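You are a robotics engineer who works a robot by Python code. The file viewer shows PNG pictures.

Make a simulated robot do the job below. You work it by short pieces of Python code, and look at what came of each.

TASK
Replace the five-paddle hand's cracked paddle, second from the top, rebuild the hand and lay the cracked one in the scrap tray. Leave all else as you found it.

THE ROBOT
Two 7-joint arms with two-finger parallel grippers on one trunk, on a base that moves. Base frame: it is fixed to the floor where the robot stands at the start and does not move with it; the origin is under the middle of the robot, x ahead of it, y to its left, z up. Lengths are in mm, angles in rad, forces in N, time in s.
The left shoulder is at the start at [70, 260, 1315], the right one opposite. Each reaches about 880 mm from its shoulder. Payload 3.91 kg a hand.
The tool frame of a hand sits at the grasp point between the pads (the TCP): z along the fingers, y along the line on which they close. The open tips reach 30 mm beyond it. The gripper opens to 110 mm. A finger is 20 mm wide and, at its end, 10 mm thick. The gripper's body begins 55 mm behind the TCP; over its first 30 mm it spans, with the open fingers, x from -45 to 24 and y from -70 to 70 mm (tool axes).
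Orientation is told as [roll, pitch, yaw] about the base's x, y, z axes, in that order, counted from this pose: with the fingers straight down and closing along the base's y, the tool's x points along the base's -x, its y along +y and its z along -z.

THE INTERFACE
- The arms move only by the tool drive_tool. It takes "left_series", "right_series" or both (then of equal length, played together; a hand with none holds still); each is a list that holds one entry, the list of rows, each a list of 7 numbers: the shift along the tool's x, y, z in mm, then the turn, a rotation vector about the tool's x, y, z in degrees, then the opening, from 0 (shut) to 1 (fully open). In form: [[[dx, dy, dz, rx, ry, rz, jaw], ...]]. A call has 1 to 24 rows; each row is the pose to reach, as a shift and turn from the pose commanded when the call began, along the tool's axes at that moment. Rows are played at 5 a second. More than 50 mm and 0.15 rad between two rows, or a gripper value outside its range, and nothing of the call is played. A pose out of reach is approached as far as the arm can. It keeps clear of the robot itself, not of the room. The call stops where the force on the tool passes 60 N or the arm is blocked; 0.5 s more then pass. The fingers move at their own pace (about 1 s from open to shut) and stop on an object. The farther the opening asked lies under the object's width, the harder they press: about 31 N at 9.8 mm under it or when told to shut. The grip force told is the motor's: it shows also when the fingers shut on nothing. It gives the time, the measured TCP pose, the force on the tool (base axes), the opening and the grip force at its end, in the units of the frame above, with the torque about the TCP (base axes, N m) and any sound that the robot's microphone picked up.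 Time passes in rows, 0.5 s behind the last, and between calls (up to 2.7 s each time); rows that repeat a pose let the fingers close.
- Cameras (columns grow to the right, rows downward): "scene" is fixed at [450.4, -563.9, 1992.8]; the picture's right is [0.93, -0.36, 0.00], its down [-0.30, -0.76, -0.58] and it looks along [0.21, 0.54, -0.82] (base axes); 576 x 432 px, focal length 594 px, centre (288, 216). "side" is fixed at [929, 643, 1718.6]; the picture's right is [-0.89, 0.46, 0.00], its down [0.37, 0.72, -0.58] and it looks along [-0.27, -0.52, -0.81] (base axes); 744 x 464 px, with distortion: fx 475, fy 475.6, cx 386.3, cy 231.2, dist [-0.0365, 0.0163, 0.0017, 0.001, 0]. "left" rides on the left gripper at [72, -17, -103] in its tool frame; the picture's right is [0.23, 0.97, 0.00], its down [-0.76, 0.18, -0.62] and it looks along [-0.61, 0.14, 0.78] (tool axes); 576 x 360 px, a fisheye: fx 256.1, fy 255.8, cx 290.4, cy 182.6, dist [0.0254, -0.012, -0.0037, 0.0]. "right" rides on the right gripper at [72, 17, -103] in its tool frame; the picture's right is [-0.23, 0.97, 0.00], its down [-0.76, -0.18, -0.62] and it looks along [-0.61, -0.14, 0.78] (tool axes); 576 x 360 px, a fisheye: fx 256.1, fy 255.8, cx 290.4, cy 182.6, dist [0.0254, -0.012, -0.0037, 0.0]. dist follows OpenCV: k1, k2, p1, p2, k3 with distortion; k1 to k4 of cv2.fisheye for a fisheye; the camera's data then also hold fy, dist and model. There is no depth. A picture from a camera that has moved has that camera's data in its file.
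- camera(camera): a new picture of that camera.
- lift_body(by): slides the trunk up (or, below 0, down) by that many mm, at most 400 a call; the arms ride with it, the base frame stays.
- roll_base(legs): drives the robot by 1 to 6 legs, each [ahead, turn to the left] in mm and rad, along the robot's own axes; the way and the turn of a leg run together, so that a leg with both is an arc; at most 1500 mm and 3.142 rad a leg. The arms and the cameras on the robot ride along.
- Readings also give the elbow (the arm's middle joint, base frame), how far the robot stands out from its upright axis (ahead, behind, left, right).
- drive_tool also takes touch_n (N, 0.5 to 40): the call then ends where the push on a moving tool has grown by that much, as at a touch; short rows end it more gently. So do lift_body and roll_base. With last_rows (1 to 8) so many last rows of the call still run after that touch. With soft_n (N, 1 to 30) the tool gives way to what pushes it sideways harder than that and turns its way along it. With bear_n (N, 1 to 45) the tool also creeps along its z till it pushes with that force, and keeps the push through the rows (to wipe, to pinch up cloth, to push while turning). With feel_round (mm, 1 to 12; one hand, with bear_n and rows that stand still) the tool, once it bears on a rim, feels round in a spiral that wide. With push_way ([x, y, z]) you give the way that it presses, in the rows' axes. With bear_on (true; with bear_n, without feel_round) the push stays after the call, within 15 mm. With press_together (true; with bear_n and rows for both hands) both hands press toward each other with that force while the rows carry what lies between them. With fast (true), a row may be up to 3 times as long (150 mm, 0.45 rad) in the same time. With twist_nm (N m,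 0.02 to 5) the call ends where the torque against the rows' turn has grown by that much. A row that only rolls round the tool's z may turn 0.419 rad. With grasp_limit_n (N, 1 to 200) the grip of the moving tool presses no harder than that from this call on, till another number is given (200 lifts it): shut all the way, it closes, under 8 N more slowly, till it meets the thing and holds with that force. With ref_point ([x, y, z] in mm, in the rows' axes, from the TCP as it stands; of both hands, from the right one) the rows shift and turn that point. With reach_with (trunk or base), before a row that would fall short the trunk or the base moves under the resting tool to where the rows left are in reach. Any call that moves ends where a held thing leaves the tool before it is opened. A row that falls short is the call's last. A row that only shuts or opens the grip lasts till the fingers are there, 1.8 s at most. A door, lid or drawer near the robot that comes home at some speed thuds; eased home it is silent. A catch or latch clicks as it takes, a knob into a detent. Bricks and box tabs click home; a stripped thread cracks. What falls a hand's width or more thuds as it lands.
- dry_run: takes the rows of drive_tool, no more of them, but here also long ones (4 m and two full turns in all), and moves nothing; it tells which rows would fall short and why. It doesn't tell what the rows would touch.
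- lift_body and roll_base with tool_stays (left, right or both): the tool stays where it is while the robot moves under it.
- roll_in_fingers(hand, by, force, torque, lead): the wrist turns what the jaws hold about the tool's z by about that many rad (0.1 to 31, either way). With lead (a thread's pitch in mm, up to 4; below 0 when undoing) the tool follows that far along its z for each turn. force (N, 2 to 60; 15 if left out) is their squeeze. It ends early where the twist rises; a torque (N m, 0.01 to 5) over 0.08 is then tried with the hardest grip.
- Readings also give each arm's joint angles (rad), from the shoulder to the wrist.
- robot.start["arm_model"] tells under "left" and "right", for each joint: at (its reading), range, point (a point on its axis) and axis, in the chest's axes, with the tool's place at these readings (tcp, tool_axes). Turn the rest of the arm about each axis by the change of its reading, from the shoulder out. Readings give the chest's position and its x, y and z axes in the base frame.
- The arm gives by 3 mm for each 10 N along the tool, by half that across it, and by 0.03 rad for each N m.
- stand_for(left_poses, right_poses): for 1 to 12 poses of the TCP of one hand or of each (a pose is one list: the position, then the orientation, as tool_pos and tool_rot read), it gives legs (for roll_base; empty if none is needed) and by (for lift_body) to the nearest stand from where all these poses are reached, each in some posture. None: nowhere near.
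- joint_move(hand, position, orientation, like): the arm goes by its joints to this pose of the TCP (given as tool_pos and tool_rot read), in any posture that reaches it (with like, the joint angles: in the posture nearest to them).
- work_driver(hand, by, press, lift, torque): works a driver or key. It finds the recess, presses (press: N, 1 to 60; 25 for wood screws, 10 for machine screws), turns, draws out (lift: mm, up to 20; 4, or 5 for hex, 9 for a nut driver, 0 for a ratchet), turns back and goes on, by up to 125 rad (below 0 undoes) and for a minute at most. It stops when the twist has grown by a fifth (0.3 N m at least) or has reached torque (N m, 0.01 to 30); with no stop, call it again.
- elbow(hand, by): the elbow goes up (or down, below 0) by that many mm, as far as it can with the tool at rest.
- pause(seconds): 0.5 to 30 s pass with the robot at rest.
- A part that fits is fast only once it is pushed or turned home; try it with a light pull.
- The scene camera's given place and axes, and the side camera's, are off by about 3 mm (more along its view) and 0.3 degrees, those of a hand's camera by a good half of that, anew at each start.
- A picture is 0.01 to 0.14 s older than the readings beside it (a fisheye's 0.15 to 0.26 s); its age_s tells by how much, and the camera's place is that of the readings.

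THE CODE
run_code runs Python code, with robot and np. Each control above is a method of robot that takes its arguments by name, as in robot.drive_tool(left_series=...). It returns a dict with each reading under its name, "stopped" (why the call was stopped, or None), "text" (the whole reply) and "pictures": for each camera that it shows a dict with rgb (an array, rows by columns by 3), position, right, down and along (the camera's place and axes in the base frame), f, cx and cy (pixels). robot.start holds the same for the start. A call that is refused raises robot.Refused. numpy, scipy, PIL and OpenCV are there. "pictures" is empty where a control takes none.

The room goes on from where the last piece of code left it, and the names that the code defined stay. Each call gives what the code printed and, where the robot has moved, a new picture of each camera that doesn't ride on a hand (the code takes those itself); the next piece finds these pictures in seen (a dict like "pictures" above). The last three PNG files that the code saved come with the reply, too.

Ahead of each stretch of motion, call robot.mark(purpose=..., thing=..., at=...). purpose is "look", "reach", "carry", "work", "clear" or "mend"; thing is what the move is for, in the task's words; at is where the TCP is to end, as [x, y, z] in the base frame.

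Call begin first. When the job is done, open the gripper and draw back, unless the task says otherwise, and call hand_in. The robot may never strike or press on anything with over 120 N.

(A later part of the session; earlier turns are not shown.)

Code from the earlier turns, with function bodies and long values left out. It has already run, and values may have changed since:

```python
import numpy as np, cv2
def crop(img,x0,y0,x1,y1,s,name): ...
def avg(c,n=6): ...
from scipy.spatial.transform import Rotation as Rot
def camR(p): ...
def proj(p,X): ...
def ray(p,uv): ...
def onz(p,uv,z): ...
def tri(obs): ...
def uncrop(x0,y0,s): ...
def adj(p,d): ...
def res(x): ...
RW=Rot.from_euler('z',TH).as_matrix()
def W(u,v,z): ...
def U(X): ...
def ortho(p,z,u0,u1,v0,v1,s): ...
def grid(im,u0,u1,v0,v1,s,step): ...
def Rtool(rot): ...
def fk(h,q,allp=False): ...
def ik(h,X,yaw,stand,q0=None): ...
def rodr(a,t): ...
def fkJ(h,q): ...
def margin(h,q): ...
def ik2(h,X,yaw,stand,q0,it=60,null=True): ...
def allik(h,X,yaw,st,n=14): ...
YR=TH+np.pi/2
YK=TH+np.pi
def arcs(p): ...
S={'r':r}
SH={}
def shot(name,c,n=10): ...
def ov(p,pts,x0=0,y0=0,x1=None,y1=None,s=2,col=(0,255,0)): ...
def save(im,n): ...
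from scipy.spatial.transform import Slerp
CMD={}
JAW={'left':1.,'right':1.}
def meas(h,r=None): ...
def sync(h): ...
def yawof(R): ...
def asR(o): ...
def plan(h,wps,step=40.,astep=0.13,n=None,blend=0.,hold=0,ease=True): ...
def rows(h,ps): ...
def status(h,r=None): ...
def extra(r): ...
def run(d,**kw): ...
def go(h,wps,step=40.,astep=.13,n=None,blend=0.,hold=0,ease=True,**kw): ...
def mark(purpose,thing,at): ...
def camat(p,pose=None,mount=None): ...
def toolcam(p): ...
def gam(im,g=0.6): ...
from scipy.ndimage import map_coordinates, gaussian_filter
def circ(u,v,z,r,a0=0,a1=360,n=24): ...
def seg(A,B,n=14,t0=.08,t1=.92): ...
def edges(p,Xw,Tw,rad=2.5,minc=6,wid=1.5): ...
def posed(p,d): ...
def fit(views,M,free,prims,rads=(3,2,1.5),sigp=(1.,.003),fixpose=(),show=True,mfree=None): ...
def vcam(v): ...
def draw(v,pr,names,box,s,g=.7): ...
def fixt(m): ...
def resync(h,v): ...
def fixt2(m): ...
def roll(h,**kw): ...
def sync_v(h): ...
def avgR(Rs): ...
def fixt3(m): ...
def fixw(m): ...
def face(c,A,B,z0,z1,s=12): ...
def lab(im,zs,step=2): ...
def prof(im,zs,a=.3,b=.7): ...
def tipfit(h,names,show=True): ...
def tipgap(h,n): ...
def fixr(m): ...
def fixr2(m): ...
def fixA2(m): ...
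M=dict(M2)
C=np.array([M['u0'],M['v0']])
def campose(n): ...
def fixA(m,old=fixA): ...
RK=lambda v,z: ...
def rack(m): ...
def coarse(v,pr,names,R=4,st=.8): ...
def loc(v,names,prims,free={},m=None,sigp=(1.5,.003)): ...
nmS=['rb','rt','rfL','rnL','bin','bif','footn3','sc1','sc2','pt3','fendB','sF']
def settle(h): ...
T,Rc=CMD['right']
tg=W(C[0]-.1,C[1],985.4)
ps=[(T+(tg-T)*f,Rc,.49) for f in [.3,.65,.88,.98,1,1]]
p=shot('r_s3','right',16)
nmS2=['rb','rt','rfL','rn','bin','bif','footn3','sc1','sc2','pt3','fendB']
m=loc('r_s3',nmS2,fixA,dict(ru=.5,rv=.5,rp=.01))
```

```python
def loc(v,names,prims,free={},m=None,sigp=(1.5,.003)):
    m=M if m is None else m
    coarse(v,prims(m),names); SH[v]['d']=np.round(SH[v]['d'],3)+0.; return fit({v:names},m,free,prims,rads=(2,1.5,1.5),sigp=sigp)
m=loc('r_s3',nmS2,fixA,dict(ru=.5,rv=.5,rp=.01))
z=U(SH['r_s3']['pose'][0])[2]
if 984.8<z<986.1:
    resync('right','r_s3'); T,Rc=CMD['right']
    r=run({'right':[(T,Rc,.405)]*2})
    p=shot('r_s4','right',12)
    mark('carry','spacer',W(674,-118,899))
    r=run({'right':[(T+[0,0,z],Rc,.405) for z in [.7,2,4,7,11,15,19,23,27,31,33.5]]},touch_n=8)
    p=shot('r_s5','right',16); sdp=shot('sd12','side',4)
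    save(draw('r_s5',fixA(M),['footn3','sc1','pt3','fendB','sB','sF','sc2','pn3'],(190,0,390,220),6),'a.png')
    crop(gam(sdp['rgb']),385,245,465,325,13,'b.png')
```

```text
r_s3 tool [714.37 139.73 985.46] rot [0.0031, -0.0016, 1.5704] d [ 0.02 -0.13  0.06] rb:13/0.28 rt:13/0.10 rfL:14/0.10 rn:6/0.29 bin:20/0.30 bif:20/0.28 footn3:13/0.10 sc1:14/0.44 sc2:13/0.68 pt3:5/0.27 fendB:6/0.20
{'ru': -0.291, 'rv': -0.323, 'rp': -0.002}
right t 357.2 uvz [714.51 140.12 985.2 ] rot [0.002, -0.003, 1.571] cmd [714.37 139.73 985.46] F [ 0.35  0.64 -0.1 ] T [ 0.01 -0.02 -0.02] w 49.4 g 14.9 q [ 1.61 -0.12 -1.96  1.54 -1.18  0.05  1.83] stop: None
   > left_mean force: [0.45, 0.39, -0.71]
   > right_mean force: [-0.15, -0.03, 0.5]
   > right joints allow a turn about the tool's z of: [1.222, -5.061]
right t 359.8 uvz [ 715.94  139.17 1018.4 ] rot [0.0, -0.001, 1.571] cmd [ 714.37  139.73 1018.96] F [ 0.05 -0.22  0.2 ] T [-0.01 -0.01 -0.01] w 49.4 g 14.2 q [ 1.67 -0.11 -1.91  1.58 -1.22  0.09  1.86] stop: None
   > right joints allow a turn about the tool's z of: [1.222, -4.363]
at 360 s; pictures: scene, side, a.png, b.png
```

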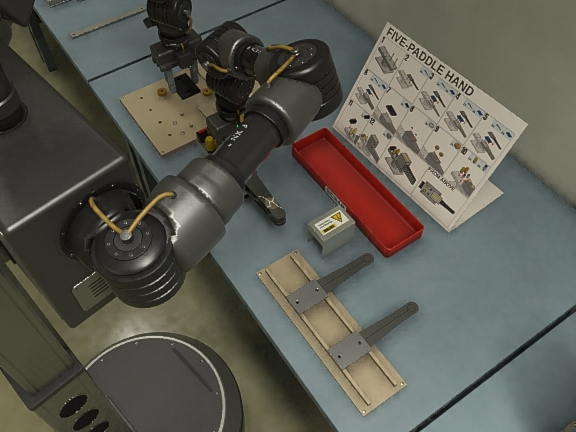

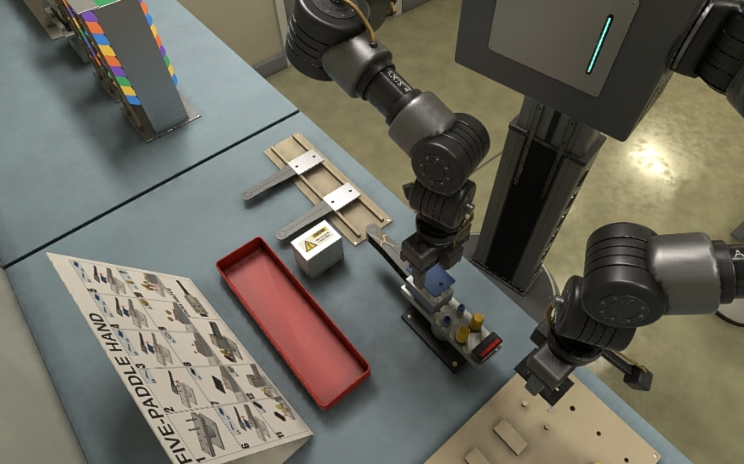

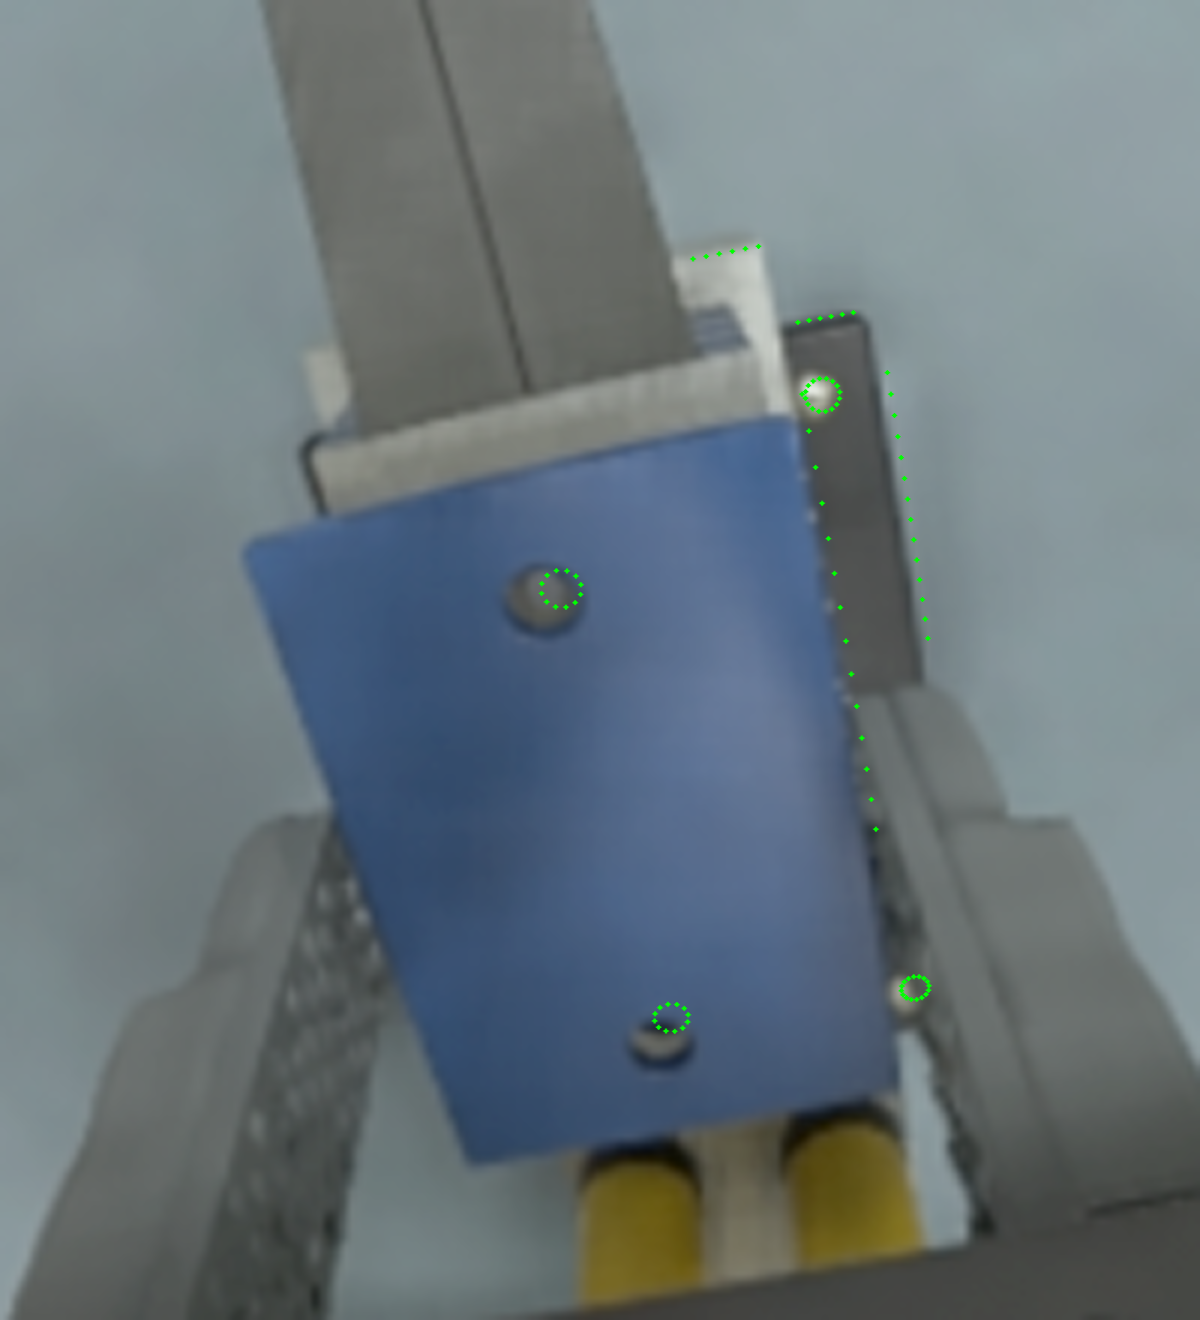

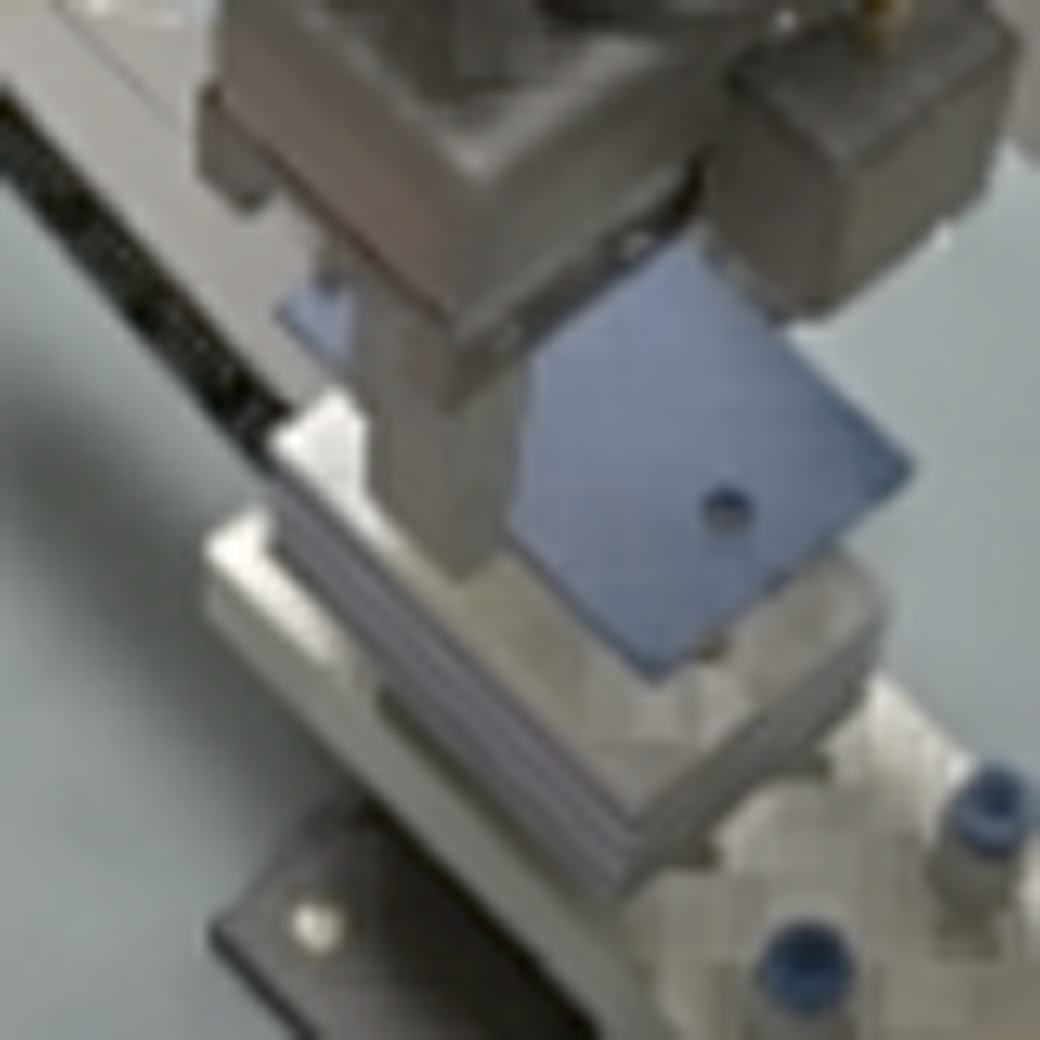

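```python
mark('carry','spacer',W(674,-118,899))
r=go('right',[(W(714,130,1036),YR,.405,15),(W(695,-30,1030),YR+.9,.405),(W(675,-114,995),YK,.405),(W(674,-118,945),YK,.405,30),(W(674,-118,910),YK,.405,18)],blend=.8,astep=.12)
p=shot('r_s6','right',10)
save(ov(p,[],0,0,576,260,2.2),'a.png')
r=go('right',[(W(674,-118,892),YK,.405)],step=2.2,ease=False,touch_n=2.)
p=shot('r_s7','right',10)
save(ov(p,[],0,0,576,260,2.2),'b.png')
```

```text
right t 364.3 uvz [ 674.21 -119.    910.1 ] rot [-0.002, -0.003, -3.148] cmd [ 674. -118.  910.] F [ 0.1  -0.44 -0.2 ] T [ 0.   -0.03 -0.02] w 49.4 g 14.4 q [ 1.52  0.49 -2.2   2.12 -1.01 -0.36  0.15] stop: None
   > right joints allow a turn about the tool's z of: [2.793, -3.142]
right t 366.2 uvz [ 674.58 -117.86  900.  ] rot [0.001, -0.003, -3.14] cmd [ 674. -118.  892.] F [-0.5  -0.81  0.6 ] T [-0.03  0.01 -0.02] w 49.4 g 14.5 q [ 1.5   0.48 -2.2   2.1  -1.   -0.37  0.13] stop: stopped in row 7 (right hand): the force on the tool changed by as much as was asked; the commanded pose now lies on the row's line, as far along as the tool got
   > right joints allow a turn about the tool's z of: [2.793, -3.142]
   > stopped in row 7 (right hand): the force on the tool changed by as much as was asked; the commanded pose now lies on the row's line, as far along as the tool got
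at 366 s; pictures: scene, side, a.png, b.png
```

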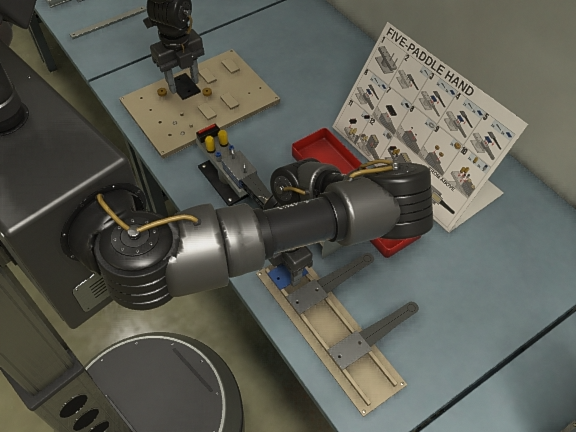

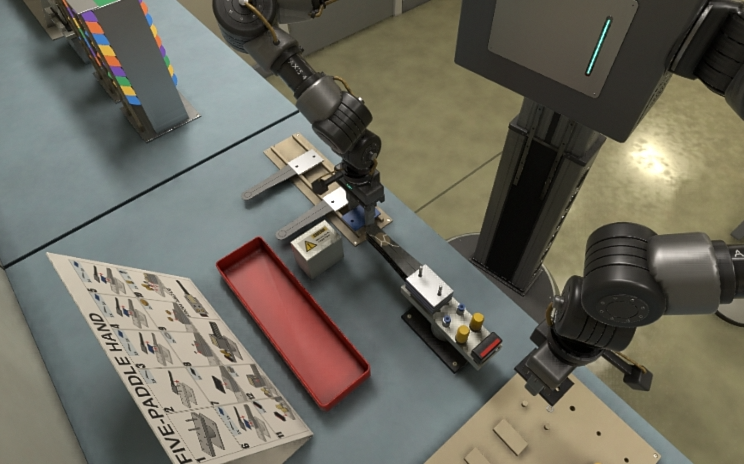

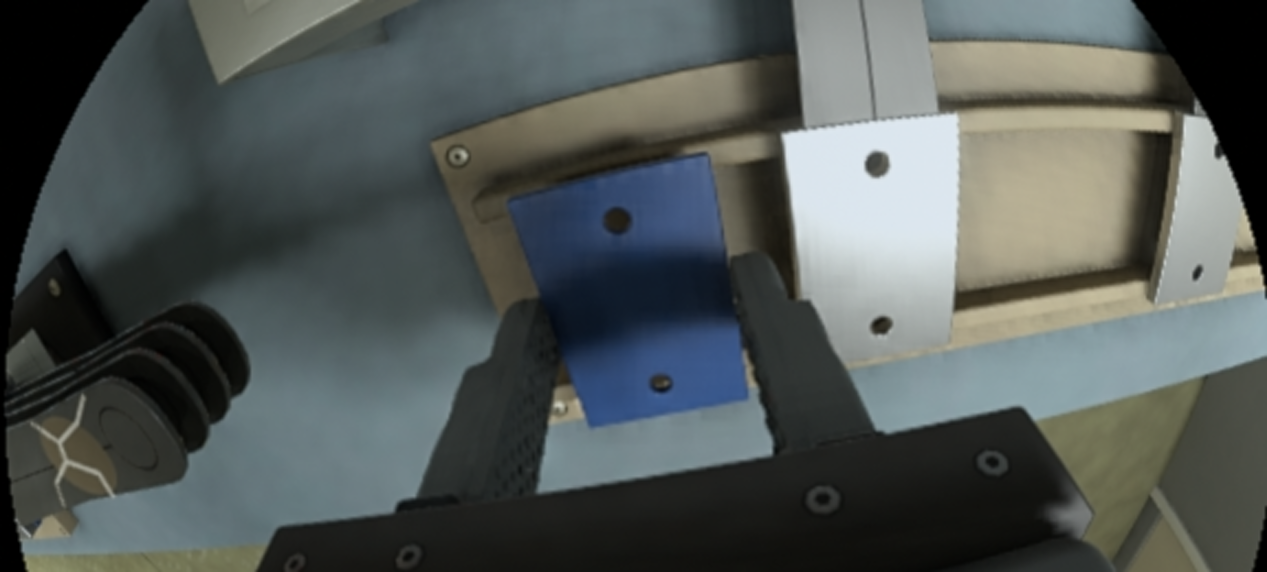

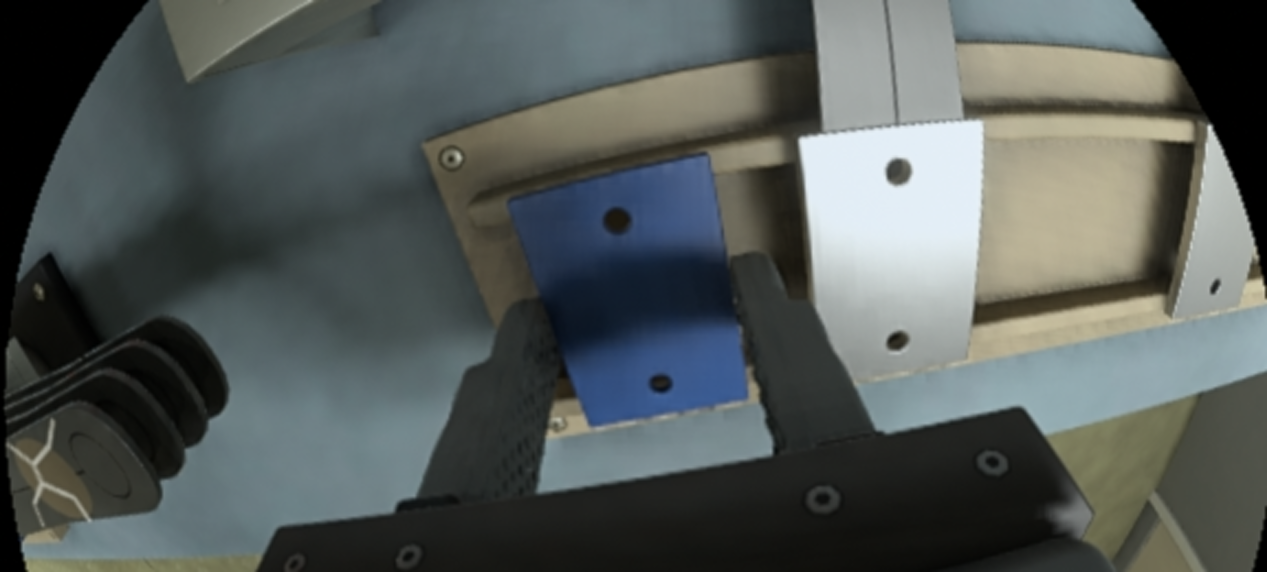

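```python
T,R=meas('right'); SP_rest=T.copy(); CMD['right']=(T,R)
mark('clear','spacer',T+[0,0,20])
r=run({'right':[(T,R,.5),(T+[0,0,2],R,.5),(T+[0,0,20],R,.5)]})
p=shot('r_s8','right',12)
save(ov(p,[],0,0,576,260,2.2),'b.png')
G=C-[0,10]
mark('reach','cracked paddle',W(*G,980))
r=go('right',[(W(675,-118,990),YK,.52),(W(697,-20,1035),YR+.9,.52),(W(C[0],118,1036),YR,.52),(W(*G,1020),YR,.52,20),(W(*G,994),YR,.52,12),(W(*G,991),YR,.52,2.5)],blend=.8,hold=1)
p=shot('r_k1','right',16)
M.update(pz5=954.3,ra=24.5)
nmK=['rb','rt','rfL','bin','bif','footn3','sc1','sc2','pt3','fendB']
m=loc('r_k1',nmK,fixA,dict(ru=.5,rv=.5,rp=.01)); print(campose('r_k1'))
save(draw('r_k1',fixA(m),nmK+['sB','sF'],(190,0,390,220),6),'a.png')
```

```text
right t 367.6 uvz [ 675.09 -118.29  919.7 ] rot [-0.001, -0.005, -3.142] cmd [ 674.58 -117.86  920.  ] F [-0.3   0.89  0.2 ] T [ 0.03  0.   -0.03] w 55.1 g 0.1 q [ 1.54  0.49 -2.19  2.14 -1.03 -0.34  0.16] stop: None
   > right joints allow a turn about the tool's z of: [2.793, -3.142]
right t 372.4 uvz [712.95 128.16 991.5 ] rot [-0.004, -0.001, 1.566] cmd [714.67 129.61 991.  ] F [ 0.44 -0.31  0.2 ] T [-0.04  0.02  0.03] w 57.4 g 0.0 q [ 1.63 -0.09 -1.94  1.6  -1.19  0.04  1.86] stop: None
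   > right joints allow a turn about the tool's z of: [1.222, -5.061]
r_k1 tool [713.63 128.5  990.26] rot [-0.0037, 0.0003, 1.5658] d [ 0.68  0.34 -1.24] rb:10/0.16 rt:14/0.12 rfL:11/0.57 bin:20/0.31 bif:20/0.32 footn3:13/0.44 sc1:15/0.50 sc2:14/0.66 pt3:6/0.27 fendB:6/0.24
{'ru': -0.007, 'rv': -0.45, 'rp': 0.003}
[714.03 128.66 992.24]
at 372 s; pictures: scene, side, b.png, a.png
```

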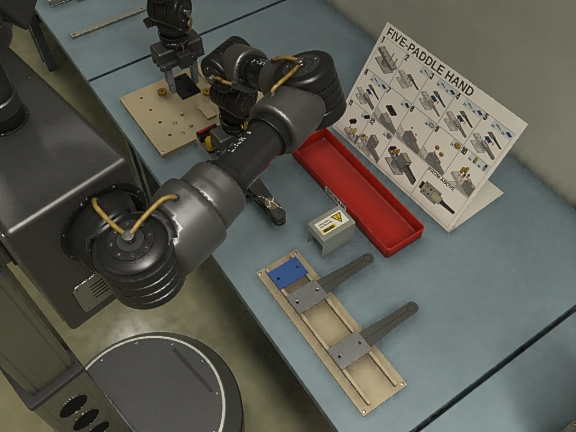

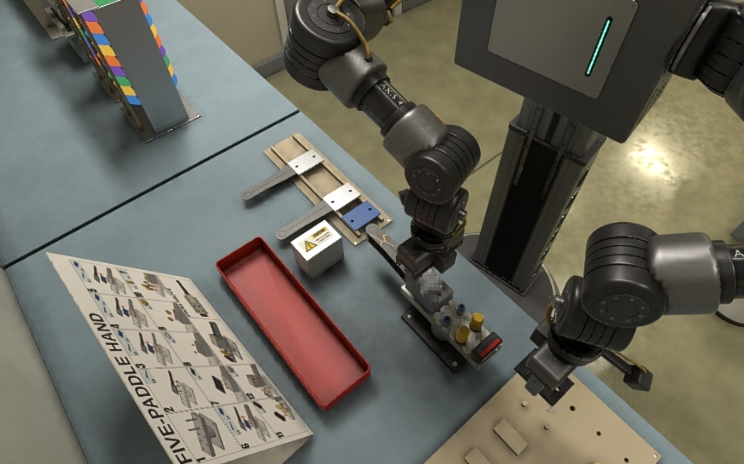

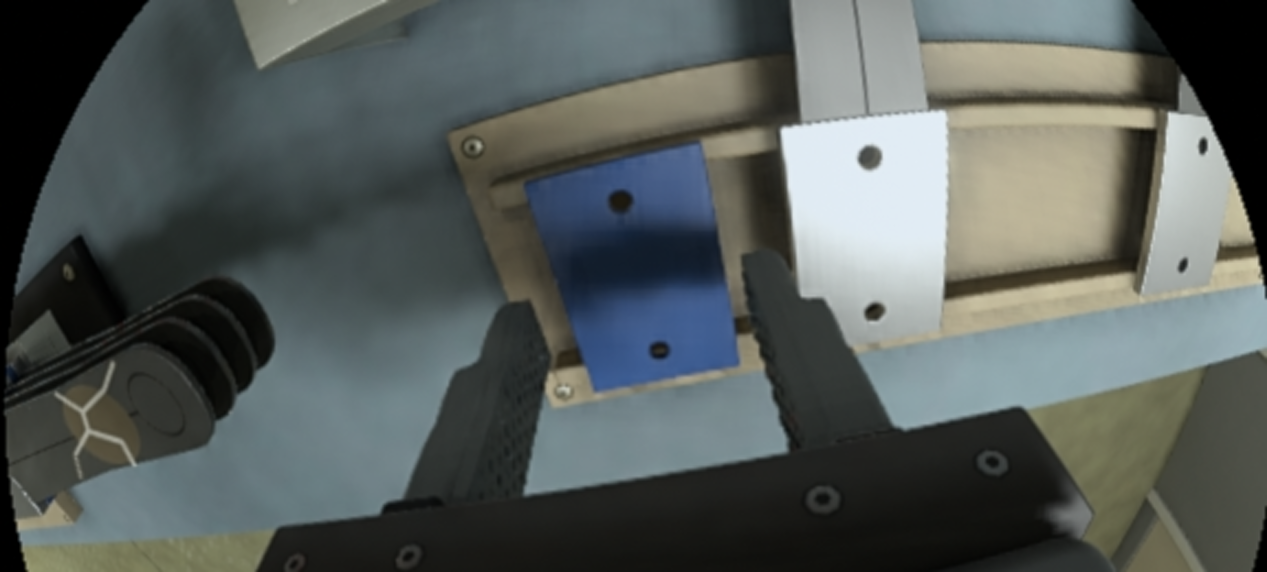

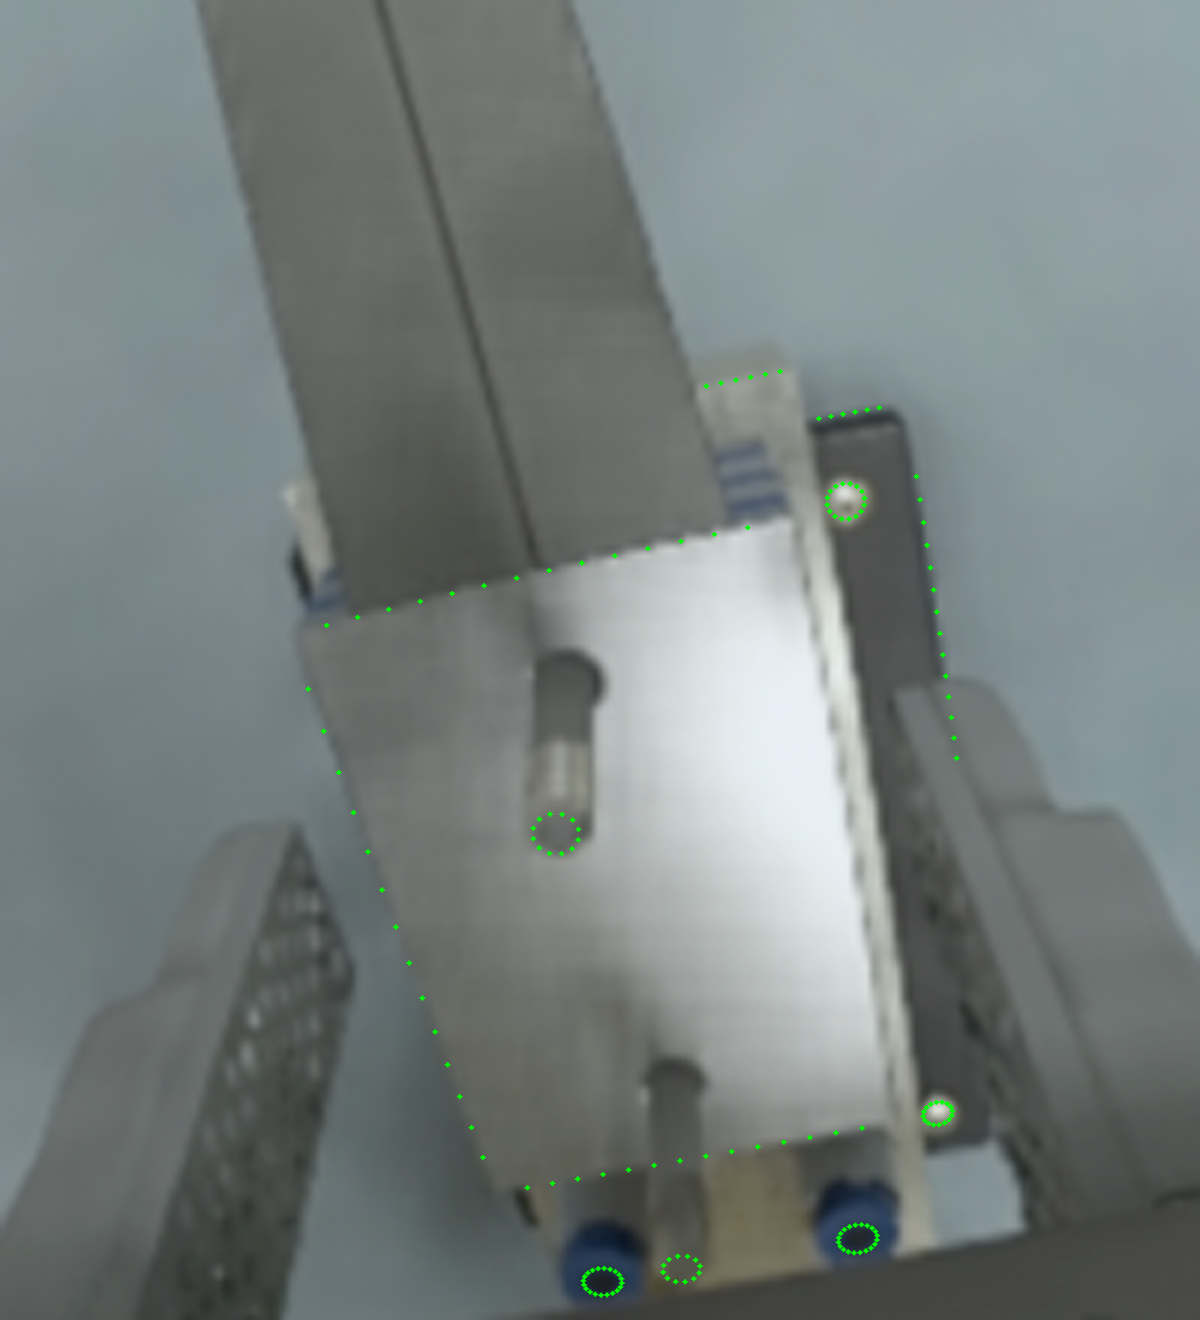

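```python
T=SH['r_k1']['pose'][0].copy(); T[2]=990.7; CMD['right']=(T,SH['r_k1']['pose'][1]); tg=W(C[0]-.1,G[1],980.2)
sl=Slerp([0,1],Rot.from_matrix([CMD['right'][1],asR(YR)]))
ps=[(T+(tg-T)*f,sl(f).as_matrix(),.49) for f in [.3,.65,.88,.98,1]]+[(tg,asR(YR),.37)]*2
r=run({'right':ps})
p=shot('r_k2','right',16)
nmK2=['rb','rt','rf','bif','footn3','sc1','pt3','fendB']
m=loc('r_k2',nmK2,fixA,dict(ru=.5,rv=.5,rp=.01)); print(campose('r_k2'))
save(draw('r_k2',fixA(m),nmK2+['sB','sF'],(190,0,390,220),6),'a.png')
if abs(r['right_grip_width']-49.5)<1 and np.linalg.norm(r['right_wrist_force'])<5:
    mark('carry','cracked paddle',RK(-262,900))
    r=run({'right':[(tg+[0,0,z],asR(YR),.37) for z in [1,3,6,10,14,18,22,26,30,34,37,38.5,39,39]]},touch_n=10)
    p=shot('r_k3','right',16); sdp=shot('sd13','side',4); scp=shot('sc13','scene',4)
    save(draw('r_k3',fixA(M),['footn3','sc1','pt3','fendB','sB','sF','sc2','pn3'],(190,0,390,220),6),'b.png')
    crop(gam(sdp['rgb']),350,205,480,325,9,'c.png')
```

```text
right t 374.3 uvz [714.38 131.22 981.2 ] rot [0.0, 0.001, 1.575] cmd [714.57 129.61 980.2 ] F [-0.74 -0.96  0.7 ] T [0.01 0.01 0.03] w 49.5 g 26.1 q [ 1.61 -0.1  -1.96  1.58 -1.18  0.04  1.84] stop: None
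   > left_mean force: [0.39, 0.17, -0.86]
   > right_mean force: [-0.22, -0.82, 0.57]
   > right joints allow a turn about the tool's z of: [1.222, -5.061]
r_k2 tool [714.63 130.71 981.03] rot [-0.0013, 0.0035, 1.5778] d [ 0.24 -0.5  -0.17] rb:10/0.21 rt:13/0.20 rf:8/0.39 bif:6/0.28 footn3:11/0.30 sc1:16/0.43 pt3:2/0.16 fendB:6/0.08
{'ru': 0.044, 'rv': -0.261, 'rp': 0.004}
[715.46 130.48 980.33]
right t 377.3 uvz [ 715.81  129.86 1018.8 ] rot [0.0, -0.001, 1.575] cmd [ 714.57  129.61 1019.2 ] F [ 0.43  0.52 -1.6 ] T [0.03 0.01 0.02] w 49.5 g 25.8 q [ 1.68 -0.08 -1.91  1.62 -1.22  0.09  1.86] stop: None
   > right joints allow a turn about the tool's z of: [1.222, -5.061]
at 377 s; pictures: scene, side, a.png, b.png, c.png
```

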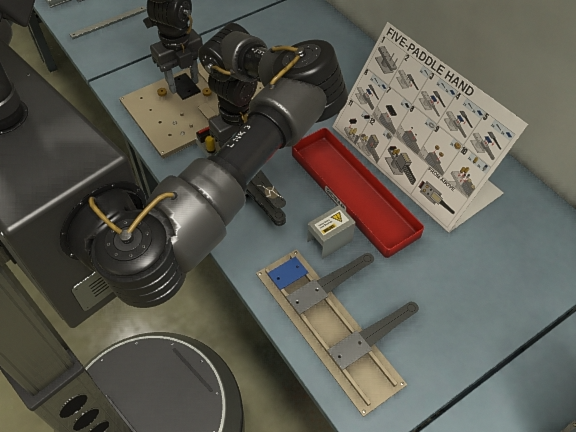

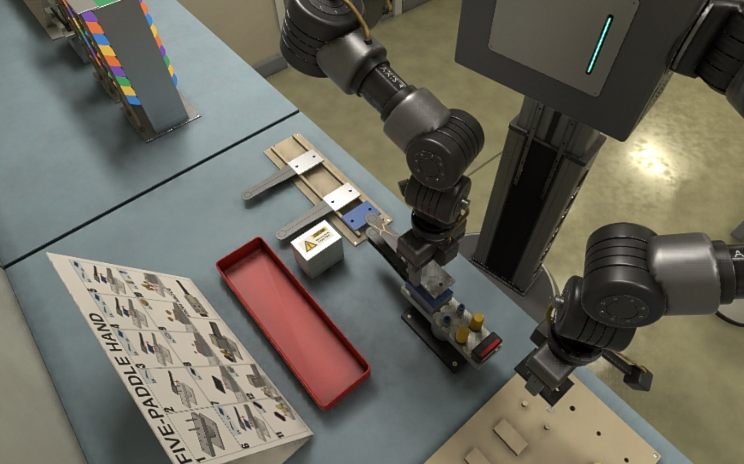

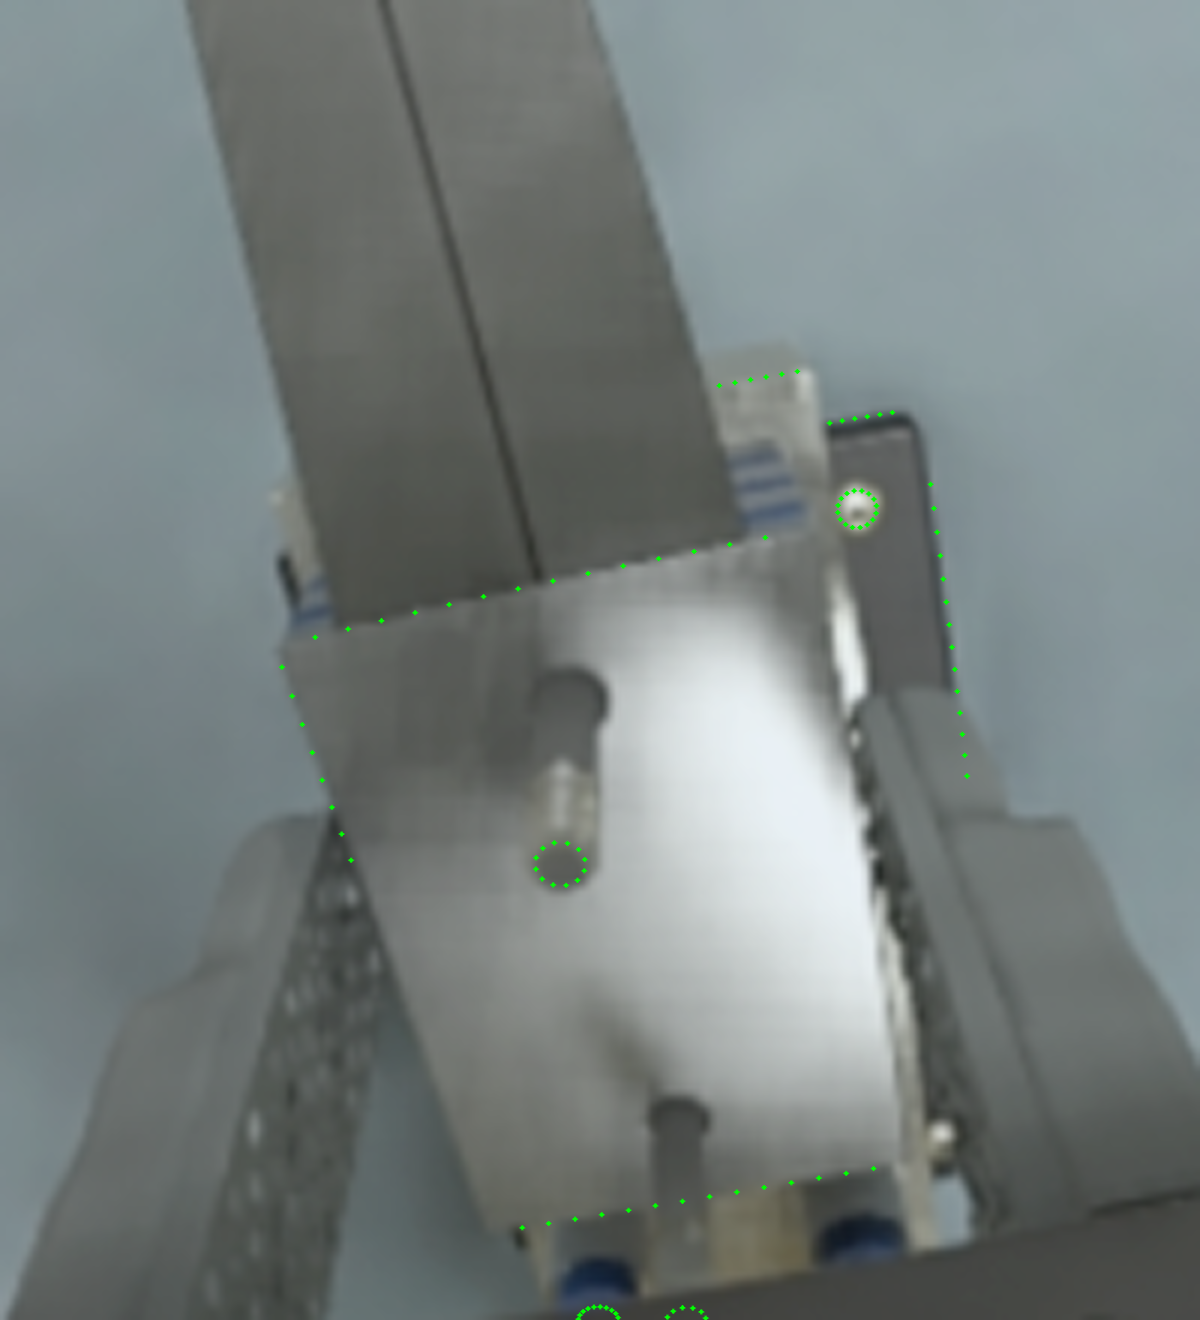

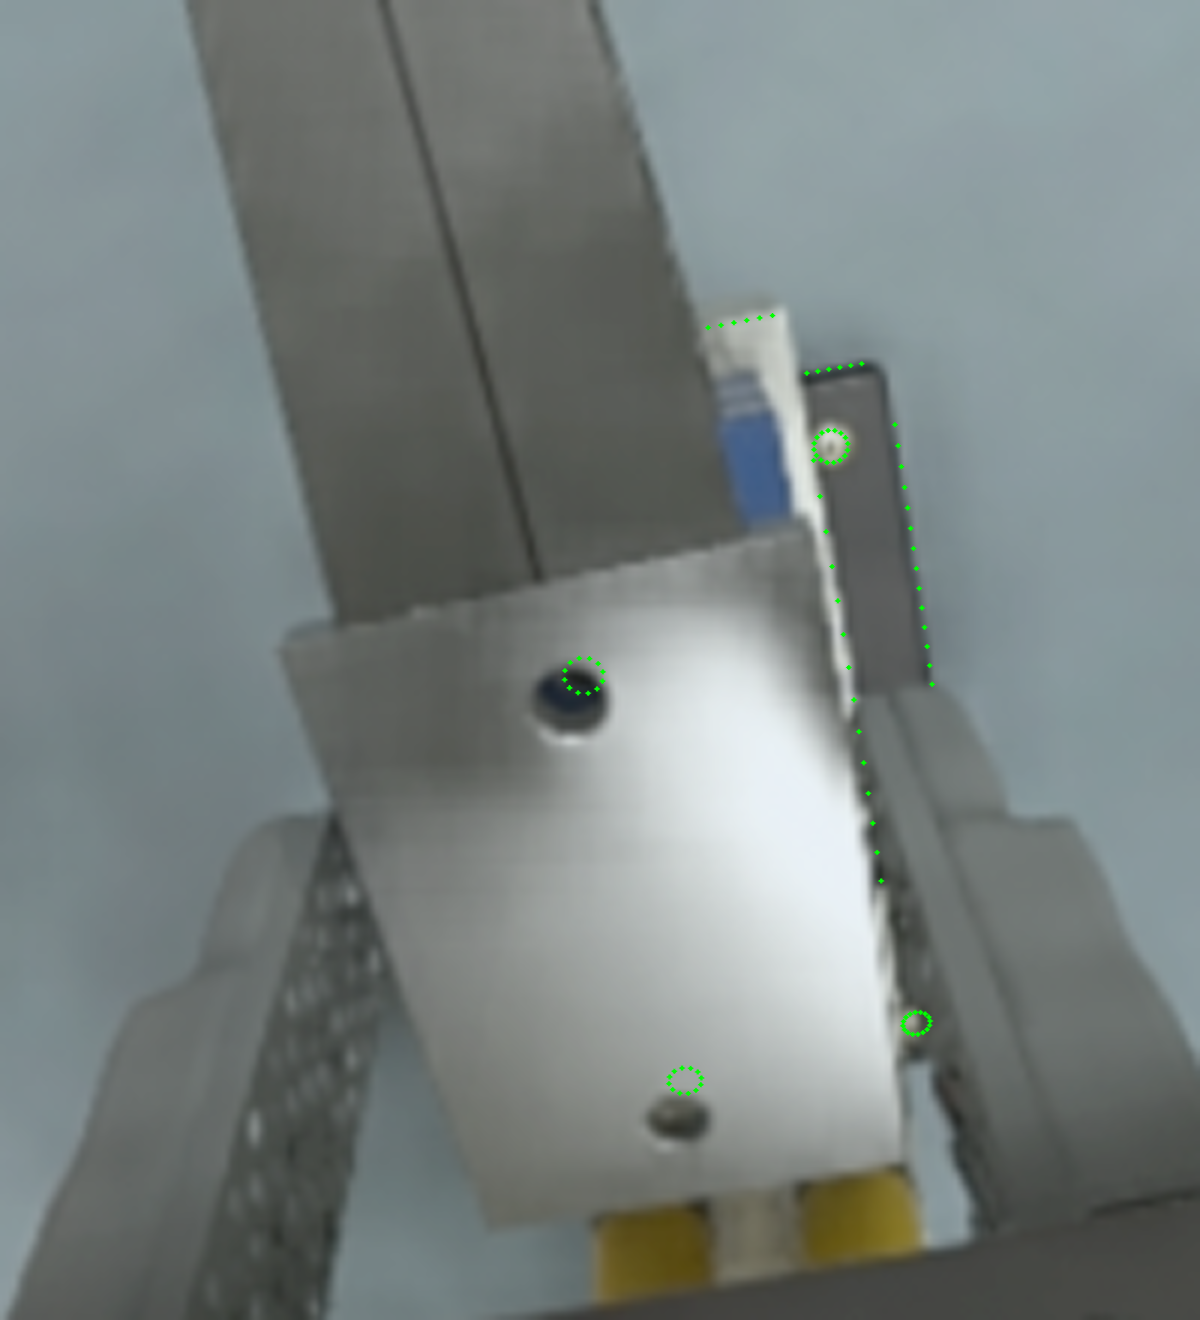

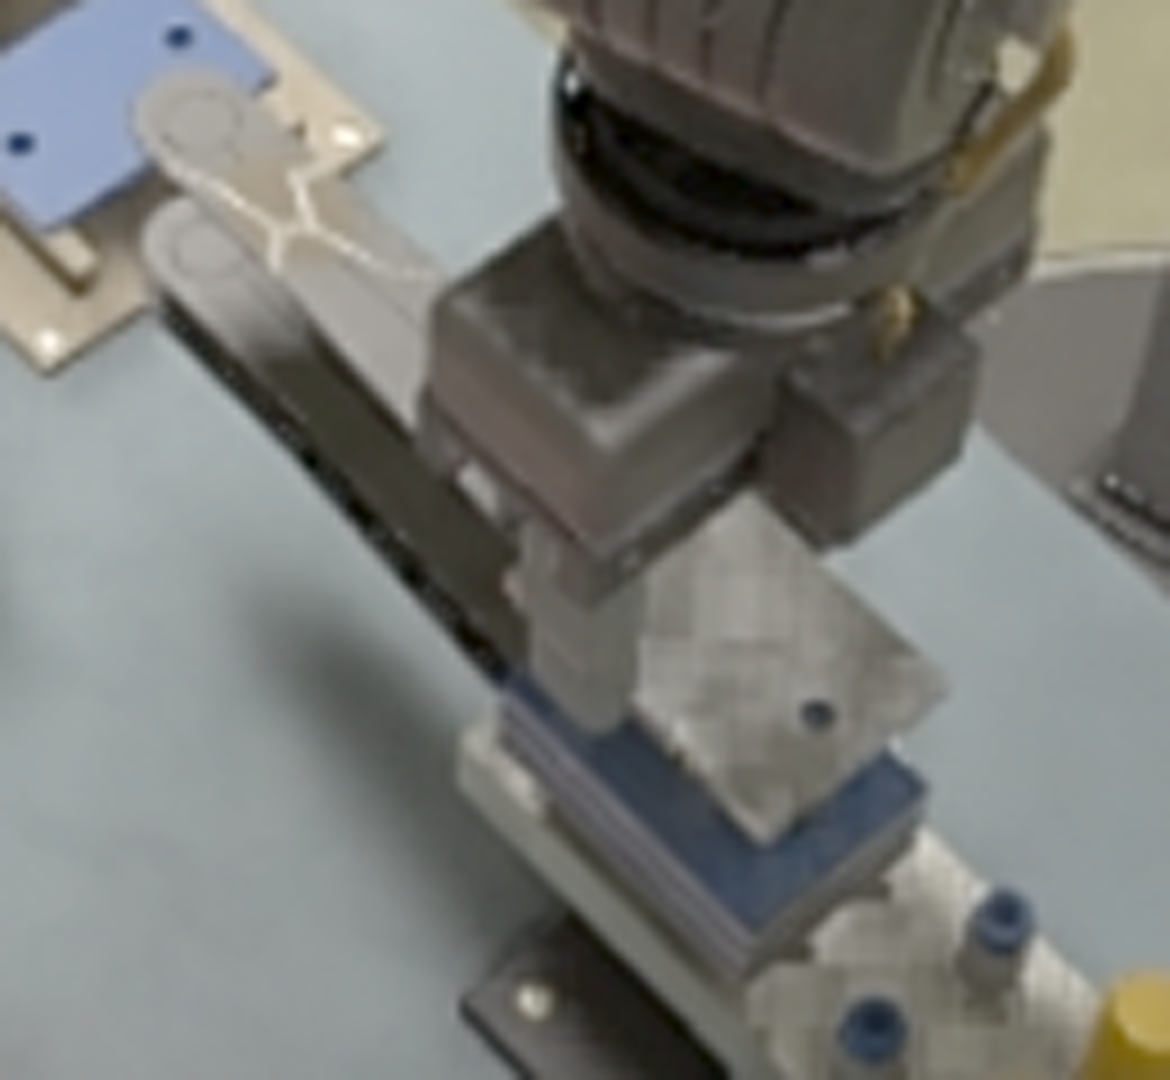

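```python
r=go('right',[(W(714,122,1036),YR,.37,15),(W(700,-90,1030),YR+.9,.37),(RK(-255,990),YK,.37),(W(683,-262,945),YK,.37,30),(W(683,-262,911),YK,.37,18)],blend=.8,astep=.12)
p=shot('r_k4','right',10)
save(ov(p,[],0,0,576,260,2.2),'a.png')
print(U(meas('right')[0]))
if abs(U(meas('right')[0])[1]+262)<4:
    r=go('right',[(W(683,-262,893),YK,.37)],step=2.2,ease=False,touch_n=2.5)
    p=shot('r_k5','right',10)
    save(ov(p,[],0,0,576,260,2.2),'b.png')
```

```text
right t 381.6 uvz [ 684.83 -261.66  909.2 ] rot [0.002, 0.002, -3.145] cmd [ 683. -262.  911.] F [ 0.99  0.28 -1.5 ] T [ 0.03  0.05 -0.03] w 49.5 g 25.5 q [ 1.49  0.95 -2.16  2.12 -1.02 -0.37 -0.32] stop: None
   > right joints allow a turn about the tool's z of: [3.316, -2.618]
[ 684.83 -261.66  909.2 ]
right t 383.5 uvz [ 685.11 -262.24  900.4 ] rot [0.002, 0.002, -3.145] cmd [ 683. -262.  893.] F [-0.41  1.33 -1.2 ] T [-0.02  0.03  0.02] w 49.5 g 26.3 q [ 1.46  0.94 -2.15  2.1  -1.   -0.38 -0.33] stop: stopped in row 7 (right hand): the force on the tool changed by as much as was asked; the commanded pose now lies on the row's line, as far along as the tool got
   > right joints allow a turn about the tool's z of: [3.316, -2.618]
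   > stopped in row 7 (right hand): the force on the tool changed by as much as was asked; the commanded pose now lies on the row's line, as far along as the tool got
at 384 s; pictures: scene, side, a.png, b.png
```

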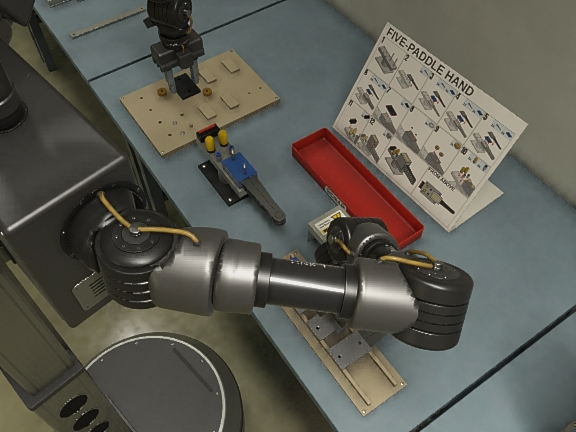

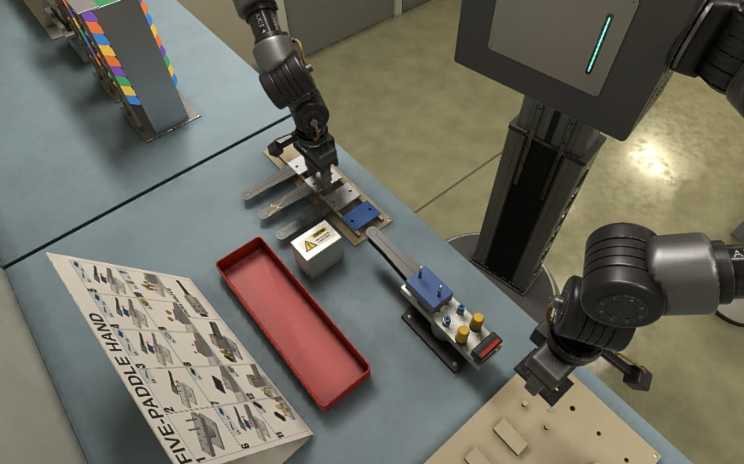

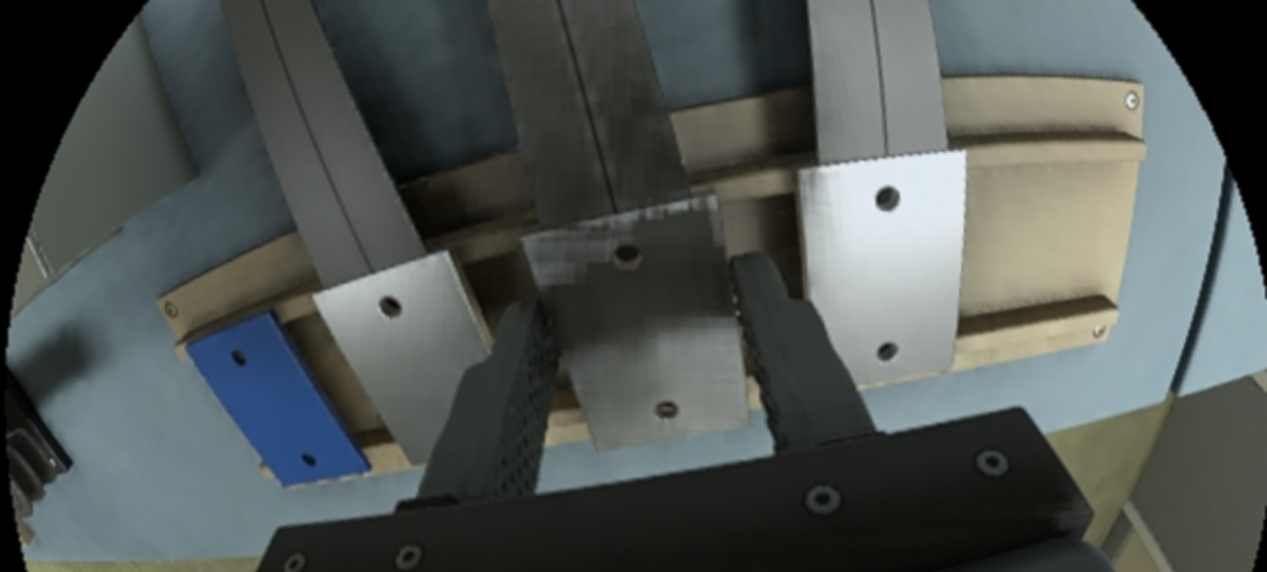

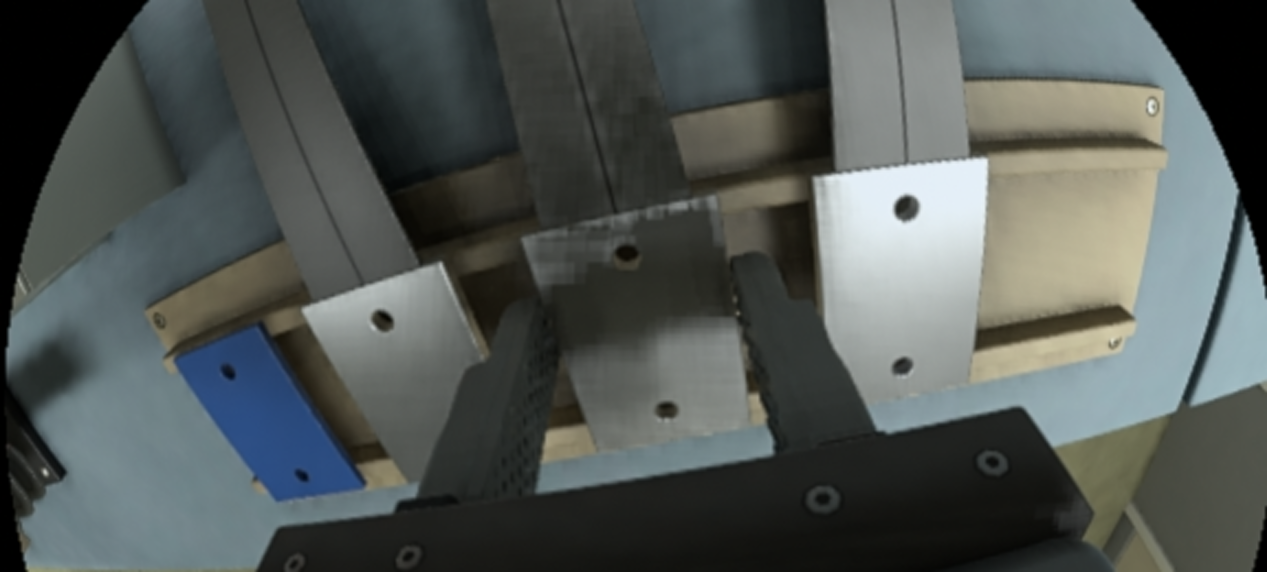

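```python
T,R=meas('right'); print(U(T), yawof(R), YK, JAW)
print(U(CMD['right'][0]))
shot('sc_n1','scene',2); shot('sd_n1','side',2); shot('r_n1','right',3)
```

```text
[ 685.11 -262.24  900.4 ] -2.915 3.3711034502270474 {'left': 0.39, 'right': 0.37}
[ 683. -262.  893.]
at 384 s; pictures: none, as the robot has not moved
```

```python
save(SH['sc_n1']['rgb'],'a.png') if False else None
crop(SH['sc_n1']['rgb'],0,0,576,432,2,'a.png')
crop(SH['sd_n1']['rgb'],0,0,744,464,2,'b.png')
crop(gam(SH['r_n1']['rgb'],.7),0,0,576,360,2,'c.png')
```

```text
at 384 s; pictures: a.png, b.png, c.png
```

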